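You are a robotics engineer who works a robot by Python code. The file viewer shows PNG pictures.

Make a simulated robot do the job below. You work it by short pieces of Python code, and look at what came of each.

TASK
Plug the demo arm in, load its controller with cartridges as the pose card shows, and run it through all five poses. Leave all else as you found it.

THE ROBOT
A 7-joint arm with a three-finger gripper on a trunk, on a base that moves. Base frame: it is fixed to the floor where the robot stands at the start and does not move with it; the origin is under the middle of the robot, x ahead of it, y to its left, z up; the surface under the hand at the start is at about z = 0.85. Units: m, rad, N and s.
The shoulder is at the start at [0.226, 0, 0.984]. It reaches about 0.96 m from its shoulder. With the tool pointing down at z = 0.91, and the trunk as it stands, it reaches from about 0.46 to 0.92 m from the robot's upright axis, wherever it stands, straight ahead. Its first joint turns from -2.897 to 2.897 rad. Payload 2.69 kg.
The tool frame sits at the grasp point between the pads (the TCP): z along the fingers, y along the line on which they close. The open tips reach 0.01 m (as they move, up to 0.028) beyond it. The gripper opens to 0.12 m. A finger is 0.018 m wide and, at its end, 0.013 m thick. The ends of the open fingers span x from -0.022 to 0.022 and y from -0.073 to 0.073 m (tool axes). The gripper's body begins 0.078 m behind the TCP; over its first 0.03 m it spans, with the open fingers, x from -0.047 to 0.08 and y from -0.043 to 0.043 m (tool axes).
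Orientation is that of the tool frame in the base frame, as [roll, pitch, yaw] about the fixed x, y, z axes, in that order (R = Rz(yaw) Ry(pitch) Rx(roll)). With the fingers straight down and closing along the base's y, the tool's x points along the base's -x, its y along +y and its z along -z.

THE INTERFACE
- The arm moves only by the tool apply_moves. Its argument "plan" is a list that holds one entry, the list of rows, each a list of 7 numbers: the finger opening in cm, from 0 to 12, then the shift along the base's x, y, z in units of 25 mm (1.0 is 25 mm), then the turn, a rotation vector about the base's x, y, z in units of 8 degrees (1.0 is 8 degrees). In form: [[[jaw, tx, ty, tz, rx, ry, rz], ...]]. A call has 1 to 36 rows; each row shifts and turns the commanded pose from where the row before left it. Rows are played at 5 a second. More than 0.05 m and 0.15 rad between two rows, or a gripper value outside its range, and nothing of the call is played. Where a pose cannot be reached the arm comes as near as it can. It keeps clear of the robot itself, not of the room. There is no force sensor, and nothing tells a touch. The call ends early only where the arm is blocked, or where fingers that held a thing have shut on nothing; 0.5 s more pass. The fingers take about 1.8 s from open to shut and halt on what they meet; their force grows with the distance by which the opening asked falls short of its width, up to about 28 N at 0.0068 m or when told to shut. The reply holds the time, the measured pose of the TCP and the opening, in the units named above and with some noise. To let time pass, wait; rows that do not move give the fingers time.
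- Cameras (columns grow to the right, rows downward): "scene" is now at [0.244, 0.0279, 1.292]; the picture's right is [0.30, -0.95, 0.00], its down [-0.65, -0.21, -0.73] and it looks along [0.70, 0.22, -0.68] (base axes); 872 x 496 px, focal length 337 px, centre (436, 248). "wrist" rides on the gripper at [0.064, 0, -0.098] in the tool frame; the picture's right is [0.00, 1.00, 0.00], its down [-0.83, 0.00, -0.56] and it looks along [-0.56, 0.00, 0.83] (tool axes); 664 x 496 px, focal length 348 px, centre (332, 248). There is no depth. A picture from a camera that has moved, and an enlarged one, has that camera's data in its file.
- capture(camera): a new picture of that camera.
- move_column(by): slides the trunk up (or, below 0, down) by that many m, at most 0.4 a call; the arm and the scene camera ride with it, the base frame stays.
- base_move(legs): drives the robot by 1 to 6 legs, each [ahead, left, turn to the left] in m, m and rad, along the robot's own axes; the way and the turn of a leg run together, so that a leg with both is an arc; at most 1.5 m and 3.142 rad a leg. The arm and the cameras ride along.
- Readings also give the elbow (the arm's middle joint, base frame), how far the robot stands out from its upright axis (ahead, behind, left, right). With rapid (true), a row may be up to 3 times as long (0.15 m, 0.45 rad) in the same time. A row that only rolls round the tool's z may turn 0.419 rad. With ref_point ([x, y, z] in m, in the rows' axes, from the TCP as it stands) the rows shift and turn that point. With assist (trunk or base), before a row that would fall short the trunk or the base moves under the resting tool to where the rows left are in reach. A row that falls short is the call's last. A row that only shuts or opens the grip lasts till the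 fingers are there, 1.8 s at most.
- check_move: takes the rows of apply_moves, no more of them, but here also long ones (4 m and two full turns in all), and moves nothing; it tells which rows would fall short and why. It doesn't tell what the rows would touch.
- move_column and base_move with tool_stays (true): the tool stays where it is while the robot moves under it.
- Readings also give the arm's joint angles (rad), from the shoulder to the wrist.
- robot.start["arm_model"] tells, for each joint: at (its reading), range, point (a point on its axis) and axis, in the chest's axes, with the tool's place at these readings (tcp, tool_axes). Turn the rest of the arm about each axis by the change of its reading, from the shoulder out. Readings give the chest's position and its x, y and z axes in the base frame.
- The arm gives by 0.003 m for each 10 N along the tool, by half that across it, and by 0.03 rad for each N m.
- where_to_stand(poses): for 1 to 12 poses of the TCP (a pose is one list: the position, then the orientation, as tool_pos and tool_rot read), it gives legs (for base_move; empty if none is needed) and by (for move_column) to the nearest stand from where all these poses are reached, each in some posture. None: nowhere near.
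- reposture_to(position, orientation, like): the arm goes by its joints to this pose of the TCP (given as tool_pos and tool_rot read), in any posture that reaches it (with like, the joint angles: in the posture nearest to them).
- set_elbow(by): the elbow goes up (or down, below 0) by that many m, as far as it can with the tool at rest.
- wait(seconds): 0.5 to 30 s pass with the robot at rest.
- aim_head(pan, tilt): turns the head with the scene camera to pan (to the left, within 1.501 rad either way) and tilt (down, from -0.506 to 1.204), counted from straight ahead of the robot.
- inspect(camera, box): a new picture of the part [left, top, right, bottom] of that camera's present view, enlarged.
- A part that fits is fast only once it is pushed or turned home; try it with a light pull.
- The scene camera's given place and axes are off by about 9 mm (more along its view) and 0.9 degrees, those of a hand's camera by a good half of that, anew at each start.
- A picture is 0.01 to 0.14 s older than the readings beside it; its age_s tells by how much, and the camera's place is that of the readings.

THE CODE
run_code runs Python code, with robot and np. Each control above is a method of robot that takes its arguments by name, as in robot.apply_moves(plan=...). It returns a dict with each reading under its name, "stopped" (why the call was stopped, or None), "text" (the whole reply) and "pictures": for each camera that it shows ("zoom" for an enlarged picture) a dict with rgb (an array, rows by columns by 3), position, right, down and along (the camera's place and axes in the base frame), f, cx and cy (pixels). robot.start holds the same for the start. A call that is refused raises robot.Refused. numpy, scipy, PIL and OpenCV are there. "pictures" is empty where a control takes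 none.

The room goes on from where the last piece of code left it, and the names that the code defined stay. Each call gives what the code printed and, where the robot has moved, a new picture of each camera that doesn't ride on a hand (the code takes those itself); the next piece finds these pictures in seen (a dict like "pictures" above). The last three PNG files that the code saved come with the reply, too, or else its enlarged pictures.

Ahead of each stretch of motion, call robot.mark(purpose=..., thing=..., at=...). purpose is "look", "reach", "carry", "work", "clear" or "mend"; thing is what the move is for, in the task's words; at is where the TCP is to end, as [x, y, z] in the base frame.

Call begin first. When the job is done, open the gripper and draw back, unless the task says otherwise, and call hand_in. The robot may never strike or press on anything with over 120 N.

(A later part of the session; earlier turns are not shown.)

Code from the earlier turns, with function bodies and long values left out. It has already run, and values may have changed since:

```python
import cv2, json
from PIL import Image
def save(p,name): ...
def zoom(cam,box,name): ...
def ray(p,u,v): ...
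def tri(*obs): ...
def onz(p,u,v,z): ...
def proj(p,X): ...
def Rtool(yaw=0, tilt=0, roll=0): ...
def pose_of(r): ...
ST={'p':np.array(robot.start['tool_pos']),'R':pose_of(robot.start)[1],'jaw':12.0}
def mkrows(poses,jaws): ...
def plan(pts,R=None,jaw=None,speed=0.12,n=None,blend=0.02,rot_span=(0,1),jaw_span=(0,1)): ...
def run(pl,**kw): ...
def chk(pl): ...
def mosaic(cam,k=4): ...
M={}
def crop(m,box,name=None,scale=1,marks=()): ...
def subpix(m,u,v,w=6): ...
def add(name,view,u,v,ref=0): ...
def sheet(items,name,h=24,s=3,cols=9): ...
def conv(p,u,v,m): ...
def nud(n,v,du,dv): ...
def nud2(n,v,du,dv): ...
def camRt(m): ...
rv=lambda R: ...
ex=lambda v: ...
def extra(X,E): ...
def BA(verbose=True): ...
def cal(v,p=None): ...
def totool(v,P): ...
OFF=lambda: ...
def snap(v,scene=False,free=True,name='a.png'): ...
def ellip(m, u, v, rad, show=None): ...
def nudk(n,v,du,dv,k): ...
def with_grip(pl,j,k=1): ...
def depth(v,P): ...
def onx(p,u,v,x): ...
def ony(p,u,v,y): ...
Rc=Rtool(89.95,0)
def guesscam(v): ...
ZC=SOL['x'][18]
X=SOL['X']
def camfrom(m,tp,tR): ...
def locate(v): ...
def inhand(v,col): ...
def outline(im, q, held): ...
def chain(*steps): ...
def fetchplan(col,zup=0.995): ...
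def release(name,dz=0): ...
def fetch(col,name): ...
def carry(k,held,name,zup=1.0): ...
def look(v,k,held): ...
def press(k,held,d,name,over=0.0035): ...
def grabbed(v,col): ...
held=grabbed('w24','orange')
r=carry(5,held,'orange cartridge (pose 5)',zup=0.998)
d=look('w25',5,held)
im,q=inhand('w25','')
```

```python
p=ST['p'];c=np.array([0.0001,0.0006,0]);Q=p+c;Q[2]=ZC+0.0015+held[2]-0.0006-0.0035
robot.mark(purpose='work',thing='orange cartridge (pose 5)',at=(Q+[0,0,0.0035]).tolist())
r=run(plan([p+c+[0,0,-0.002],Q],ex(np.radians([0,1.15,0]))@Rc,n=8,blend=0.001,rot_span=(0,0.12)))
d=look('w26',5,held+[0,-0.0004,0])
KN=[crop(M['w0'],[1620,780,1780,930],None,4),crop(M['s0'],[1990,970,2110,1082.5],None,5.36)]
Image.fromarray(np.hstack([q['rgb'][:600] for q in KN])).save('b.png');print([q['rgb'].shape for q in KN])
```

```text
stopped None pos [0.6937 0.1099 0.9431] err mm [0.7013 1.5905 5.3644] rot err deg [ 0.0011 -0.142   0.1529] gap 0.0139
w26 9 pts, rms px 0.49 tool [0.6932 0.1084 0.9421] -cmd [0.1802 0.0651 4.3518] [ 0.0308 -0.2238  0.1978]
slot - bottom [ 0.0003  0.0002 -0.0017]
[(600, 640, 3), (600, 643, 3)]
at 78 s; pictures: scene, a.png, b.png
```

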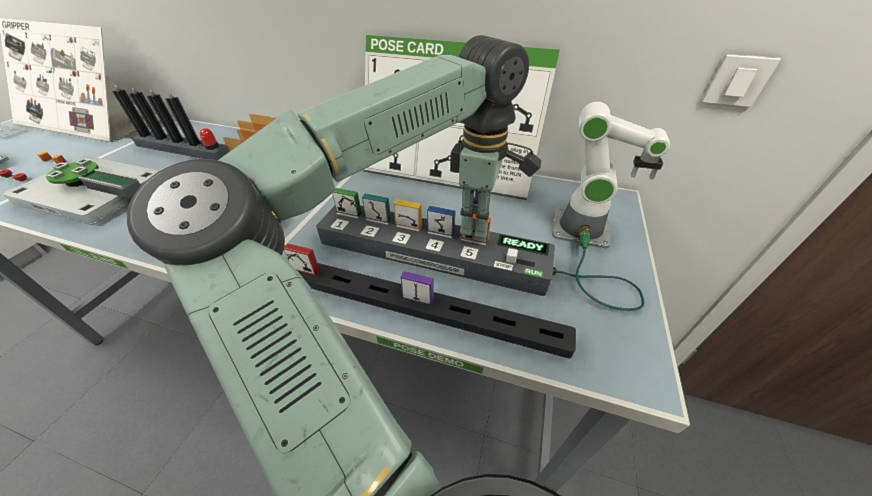

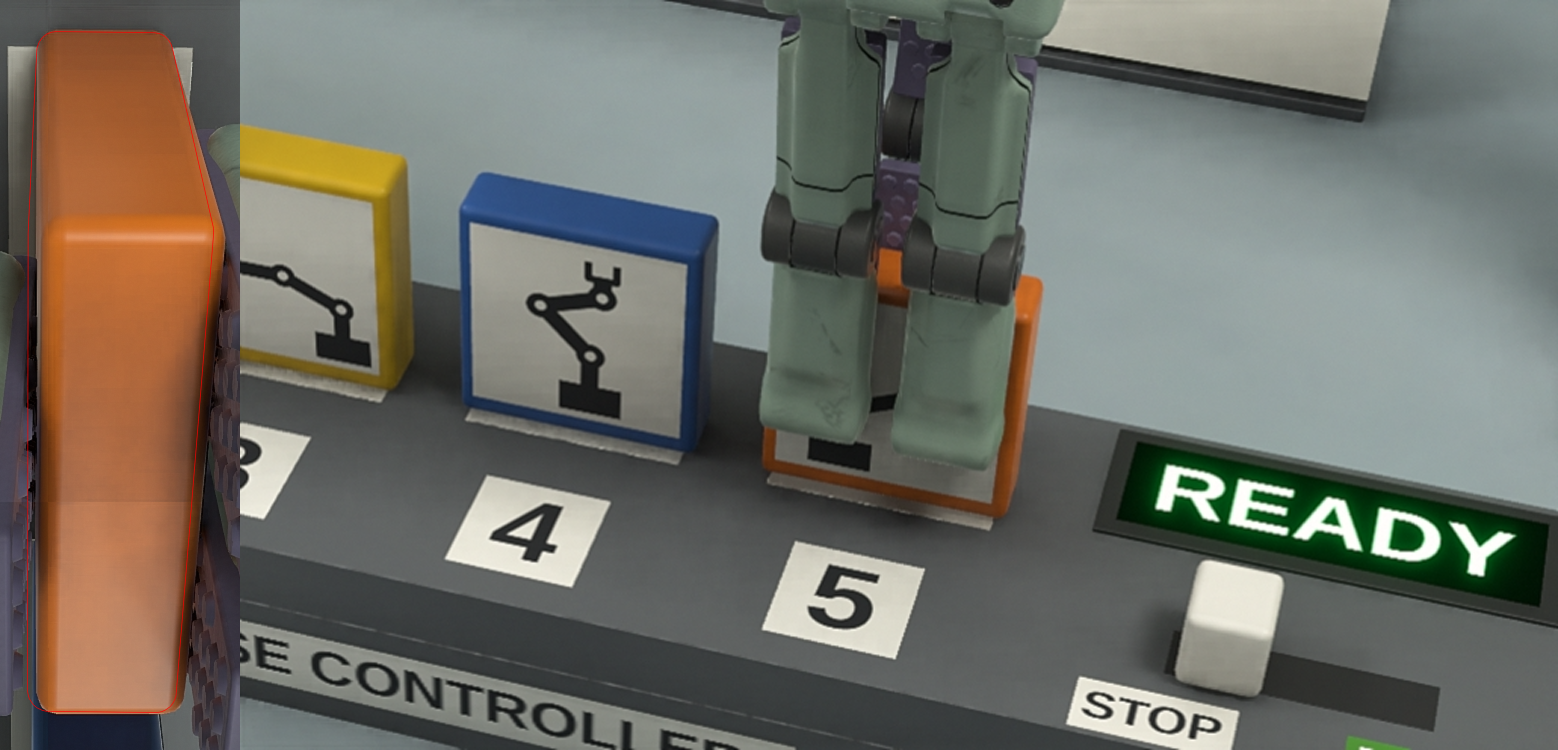

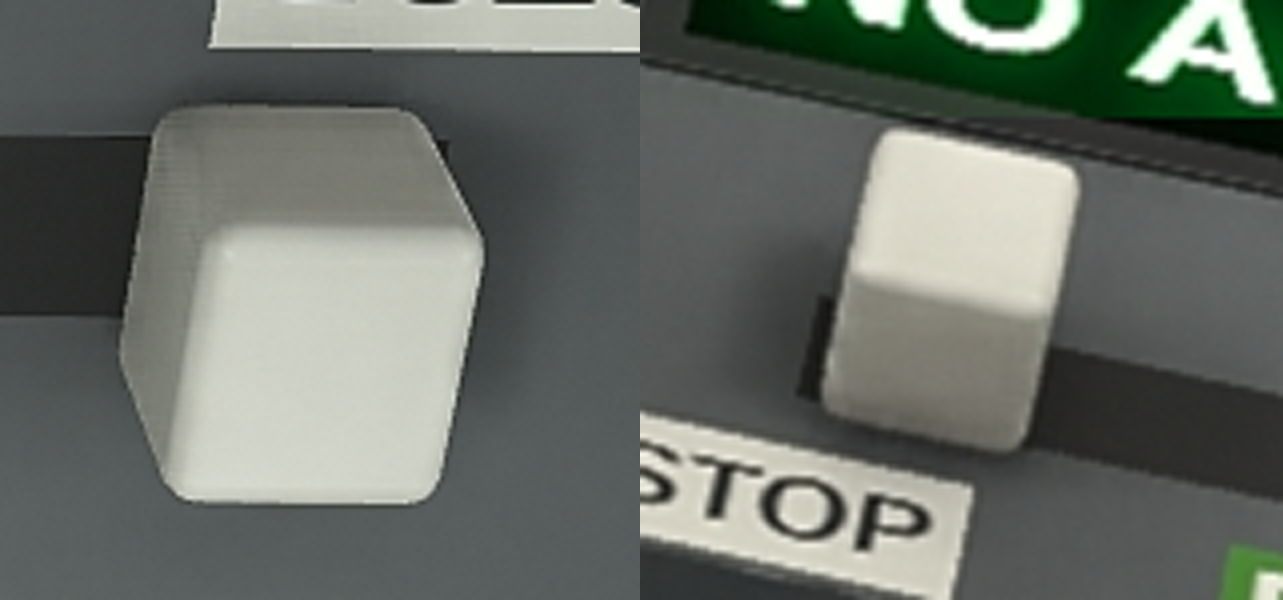

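```python
a,b=cal('w0',KN[0]),cal('s0',KN[1])
K=tri((a,328,369),(b,966-640,217));print('knob top',K)
z=K[0][2]-0.001
print([onz(a,*p,z) for p in((190,370),(464,370),(345,230),(305,503))])
print('track +y end',onz(a,450,140,ZC),onz(b,796-640,394,ZC),onz(b,820-640,293,ZC),'-y end',X['trka'],X['trkd'])
```

```text
knob top (array([0.66  , 0.036 , 0.9105]), [0.0, 0.0])
[array([0.6607, 0.0285, 0.9095]), array([0.6605, 0.044 , 0.9095]), array([0.6517, 0.0358, 0.9095]), array([0.6694, 0.0364, 0.9095])]
track +y end [0.6543 0.046  0.893 ] [0.6546 0.046  0.893 ] [0.6667 0.0461 0.893 ] -y end [ 0.6544 -0.004   0.8929] [ 0.6665 -0.004   0.8928]
at 78 s; pictures: none, as the robot has not moved
```

```python
r=release('orange cartridge (pose 5)',0.003)
assert r['finger_gap']>0.03
p=ST['p'];G=np.array([0.6603,0.0355,0.9248])
pl=plan([[p[0],p[1]-0.012,0.988],[G[0],G[1],0.975],G],Rc,n=11,blend=0.025,rot_span=(0.25,0.7));pl[1][-1]=3.0
t=robot.check_move(plan=[mkrows(*pl)])['text'];assert 'every row is in reach' in t,t
robot.mark(purpose='reach',thing='RUN switch',at=G.tolist())
r=run(pl)
snap('w27');T=locate('w27')
ALL=zoom('scene',[310,165,560,307],'b.png')
```

```text
stopped None pos [0.6942 0.1078 0.9399] err mm [ 1.2013 -0.5095 -0.8356] rot err deg [ 0.0011 -0.142   0.1529] gap 0.0379
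stopped None pos [0.6592 0.0387 0.9253] err mm [-1.1  3.2  0.5] rot err deg [-0.0574  0.1485  0.1528] gap 0.03
w27 16 pts, rms px 0.56 tool [0.6594 0.0371 0.9248] -cmd [-0.9192  1.6227 -0.0204] [0.0175 0.0664 0.3247]
at 82 s; pictures: scene, a.png, b.png
```

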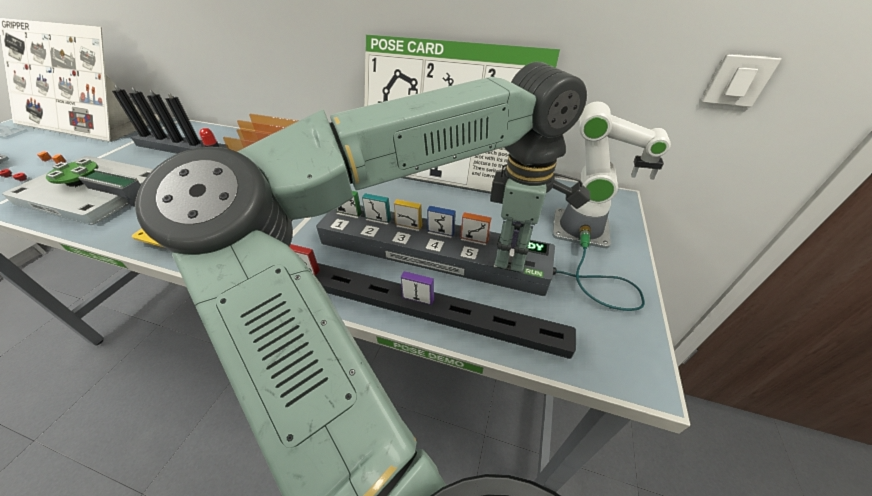

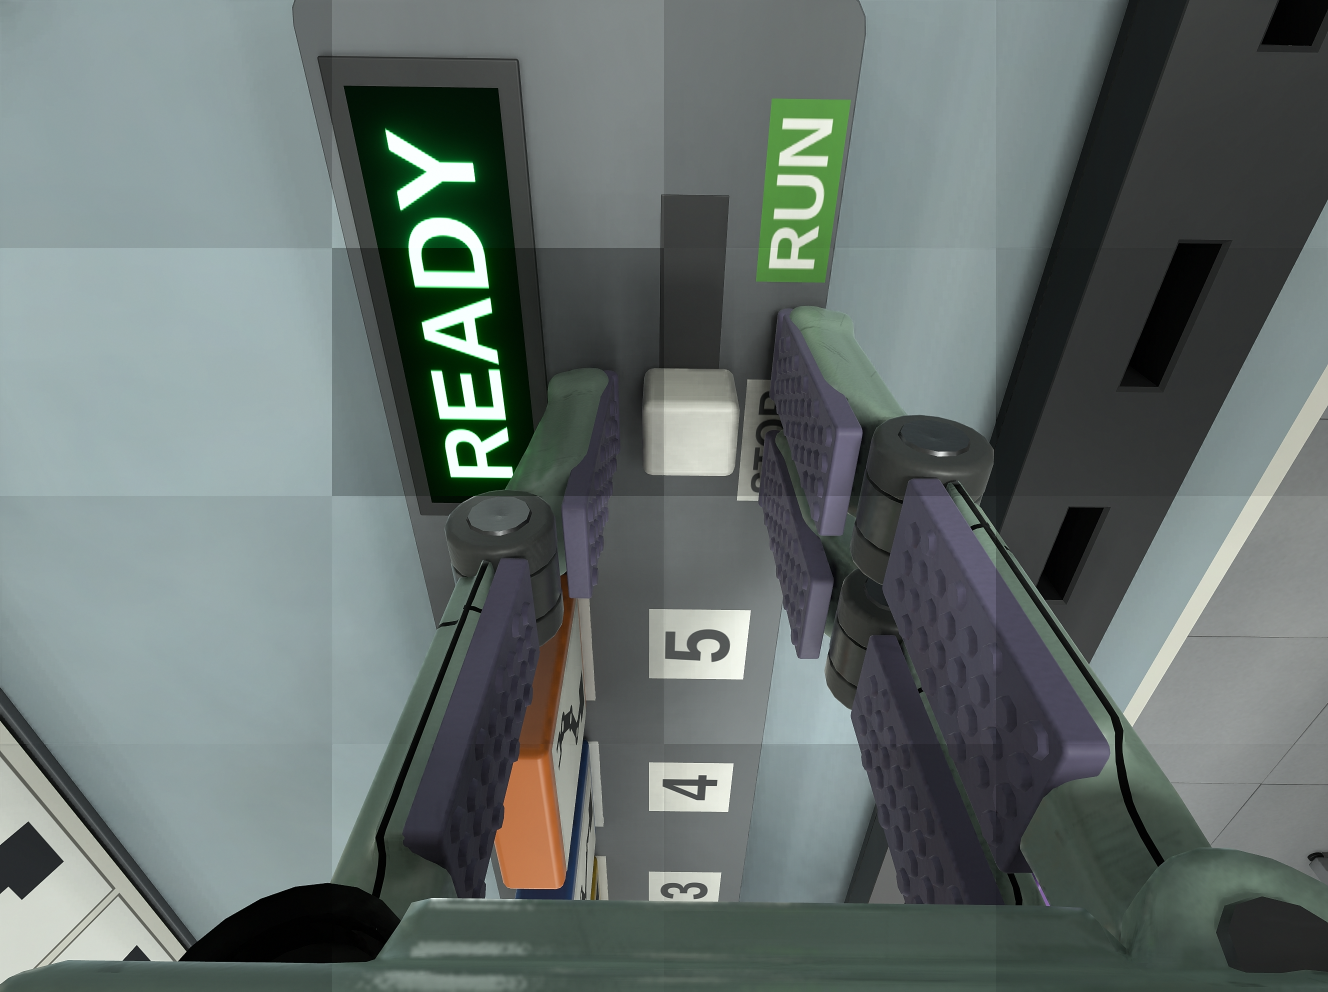

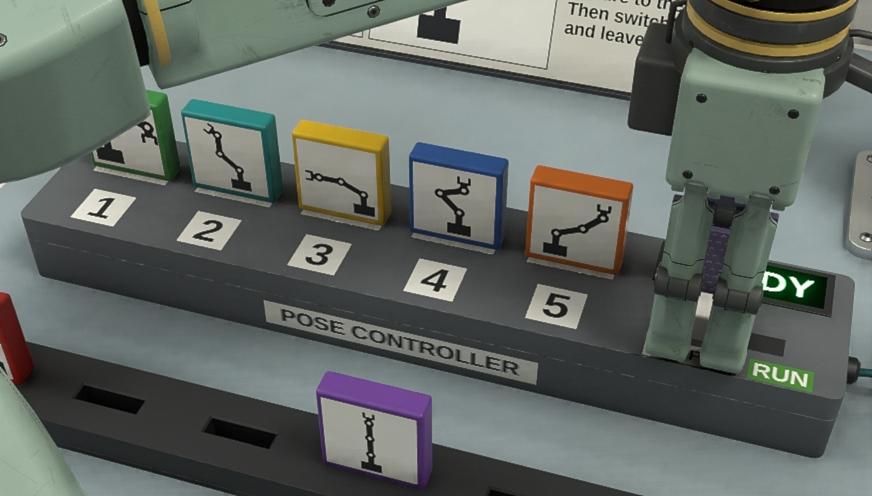

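```python
p=ST['p']+[0.0005,-0.0005,0];Q=p+[0,-0.0308,0]
robot.mark(purpose='work',thing='RUN switch',at=Q.tolist())
r=run(([(p,Rc),(p,Rc)],[2.4,1.3]))
assert 0.014<r['finger_gap']<0.02
r=run(plan([Q],n=6));print(r['clock'])
save(robot.capture(camera='wrist')['pictures']['wrist'],'a.png')
```

```text
stopped None pos [0.6613 0.0357 0.9254] err mm [0.5 0.7 0.6] rot err deg [-0.0573  0.0339  0.1529] gap 0.0178
stopped None pos [0.6608 0.0061 0.9251] err mm [0.  1.9 0.3] rot err deg [ 0.     -0.034   0.1529] gap 0.0178
84.5
at 85 s; pictures: scene, a.png
```

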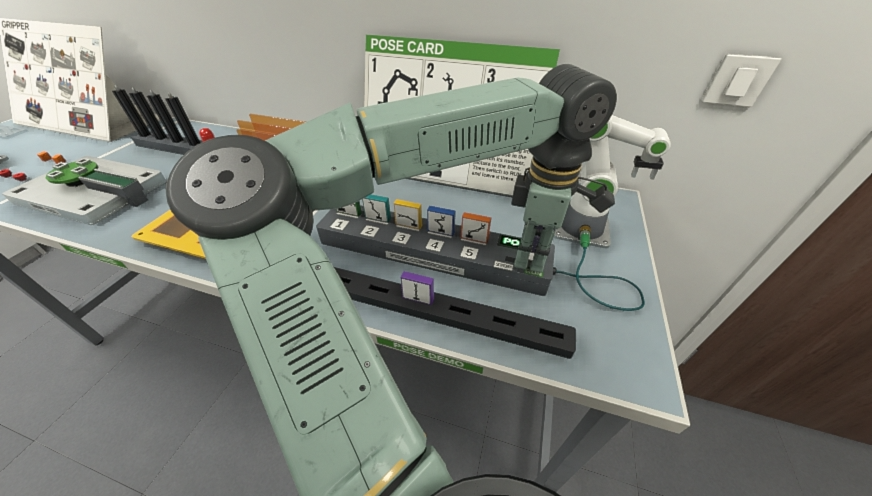

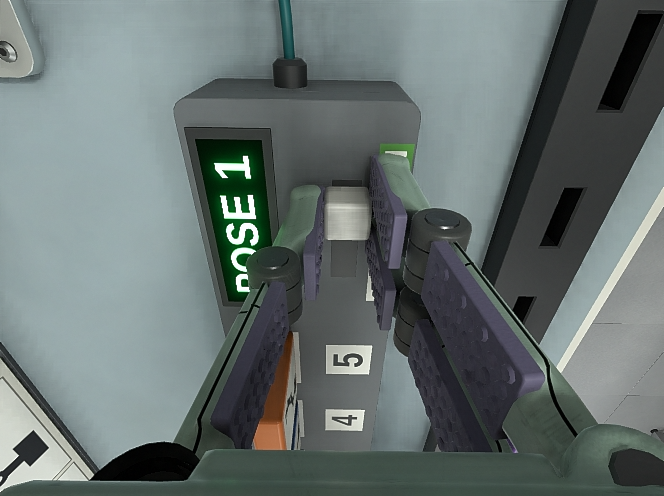

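```python
p=ST['p']+[0,0.0008,0];E=np.array([0.56,0.09,1.04])
sv=dict(ST);ST['p']=p;ST['jaw']=3.8
pl=plan([p+[0,0,0.06],E],jaw=9.0,n=11,blend=0.04,jaw_span=(0.3,1));ST.update(sv)
t=robot.check_move(plan=[mkrows(*pl)])['text'];assert 'every row is in reach' in t,t
robot.mark(purpose='clear',thing='RUN switch',at=E.tolist())
r=run(([(p,Rc)],[3.8]));assert r['finger_gap']>0.028
r=run(pl)
FR=[]
def frame(r):
    z=robot.inspect(camera='scene',box=[420,30,800,300])['pictures']['zoom']['rgb'].copy()
    z=cv2.resize(z[:,130:-130],None,fx=0.7,fy=0.7,interpolation=cv2.INTER_AREA);cv2.putText(z,str(r['clock']),(5,20),0,0.7,(255,0,0),2);FR.append(z)
frame(r)
for i in range(7): r=robot.wait(seconds=1.0);frame(r)
Image.fromarray(np.vstack([np.hstack(FR[:4]),np.hstack(FR[4:8])])).save('a.png')
```

```text
stopped None pos [0.6608 0.0057 0.9251] err mm [0.  0.7 0.3] rot err deg [ 0.1147  0.0336 -0.2481] gap 0.0384
stopped None pos [0.5612 0.0908 1.0395] err mm [ 1.2  0.8 -0.5] rot err deg [ 0.0574  0.0338 -0.1335] gap 0.0894
at 98 s; pictures: scene, a.png
```

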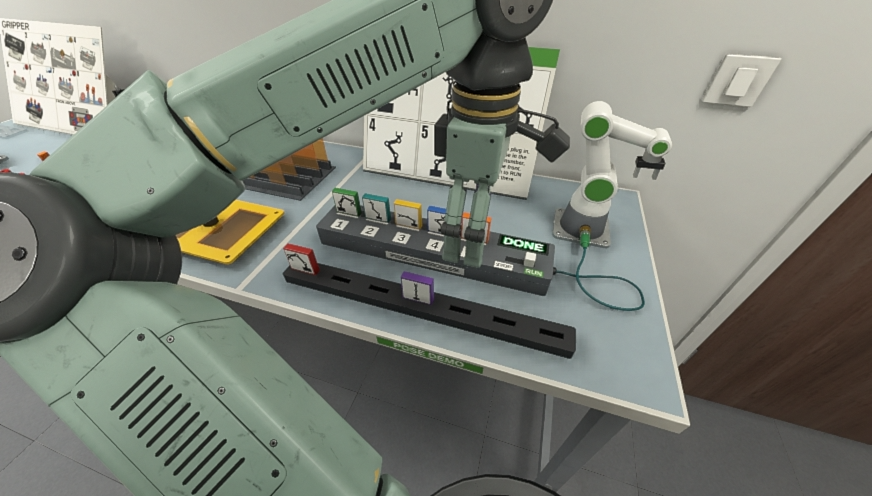

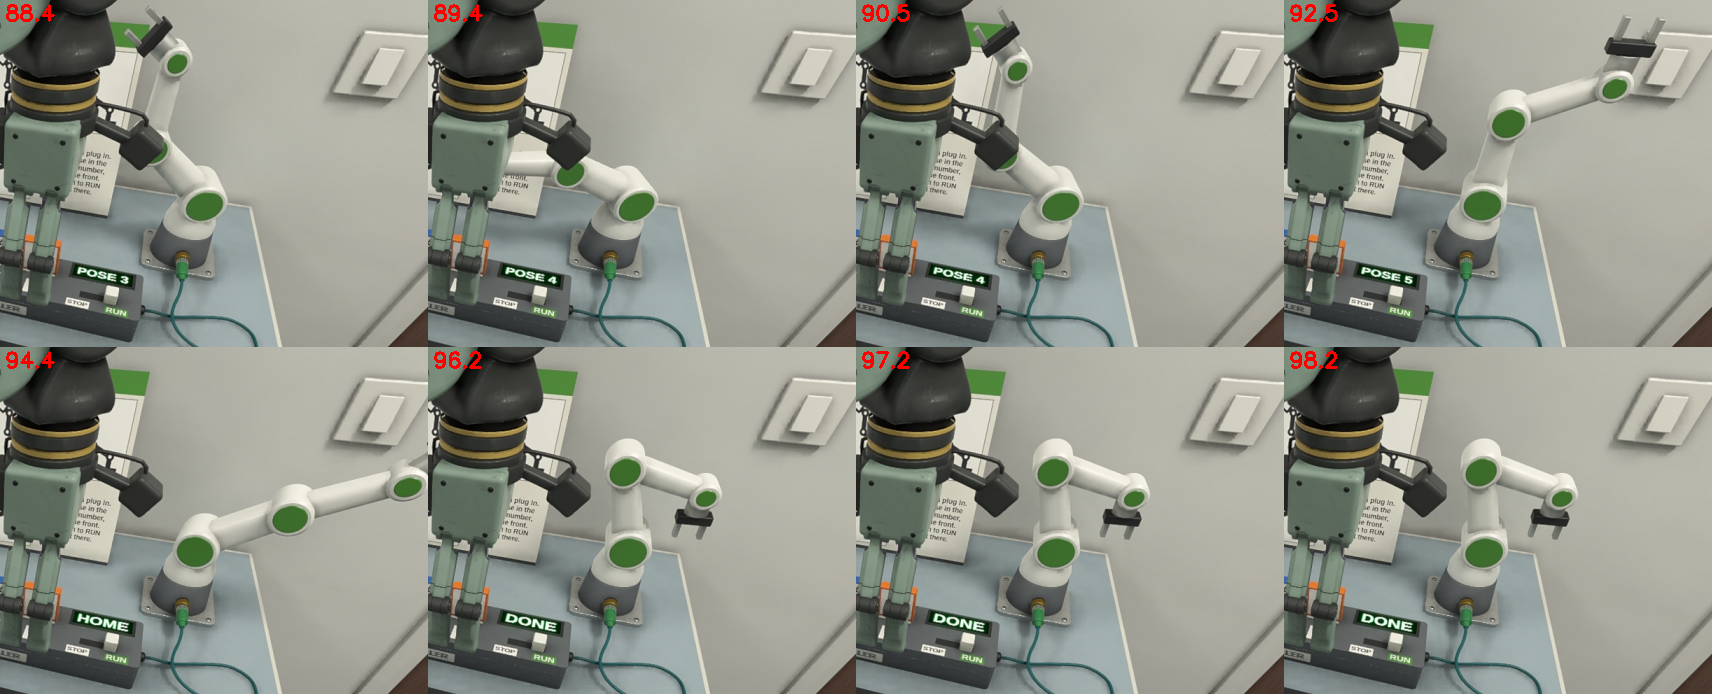

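```python
zoom('scene',[270,165,660,387],'a.png')
zoom('scene',[480,205,625,287],'b.png')
save(robot.capture(camera='wrist')['pictures']['wrist'],'c.png')
```

```text
at 98 s; pictures: a.png, b.png, c.png
```

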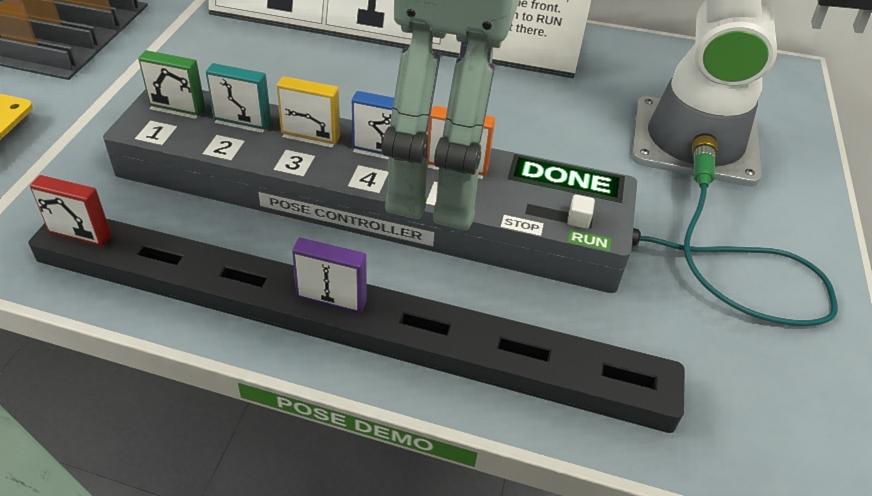

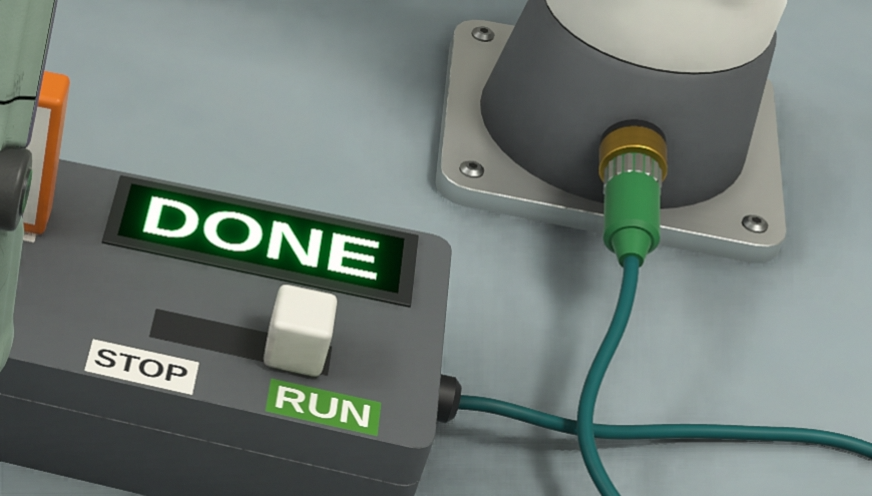

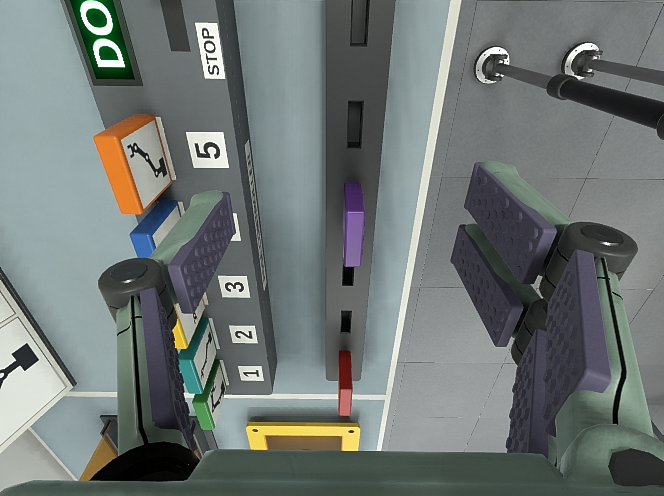

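Request:
hand_in()

```text
Handed in.
```

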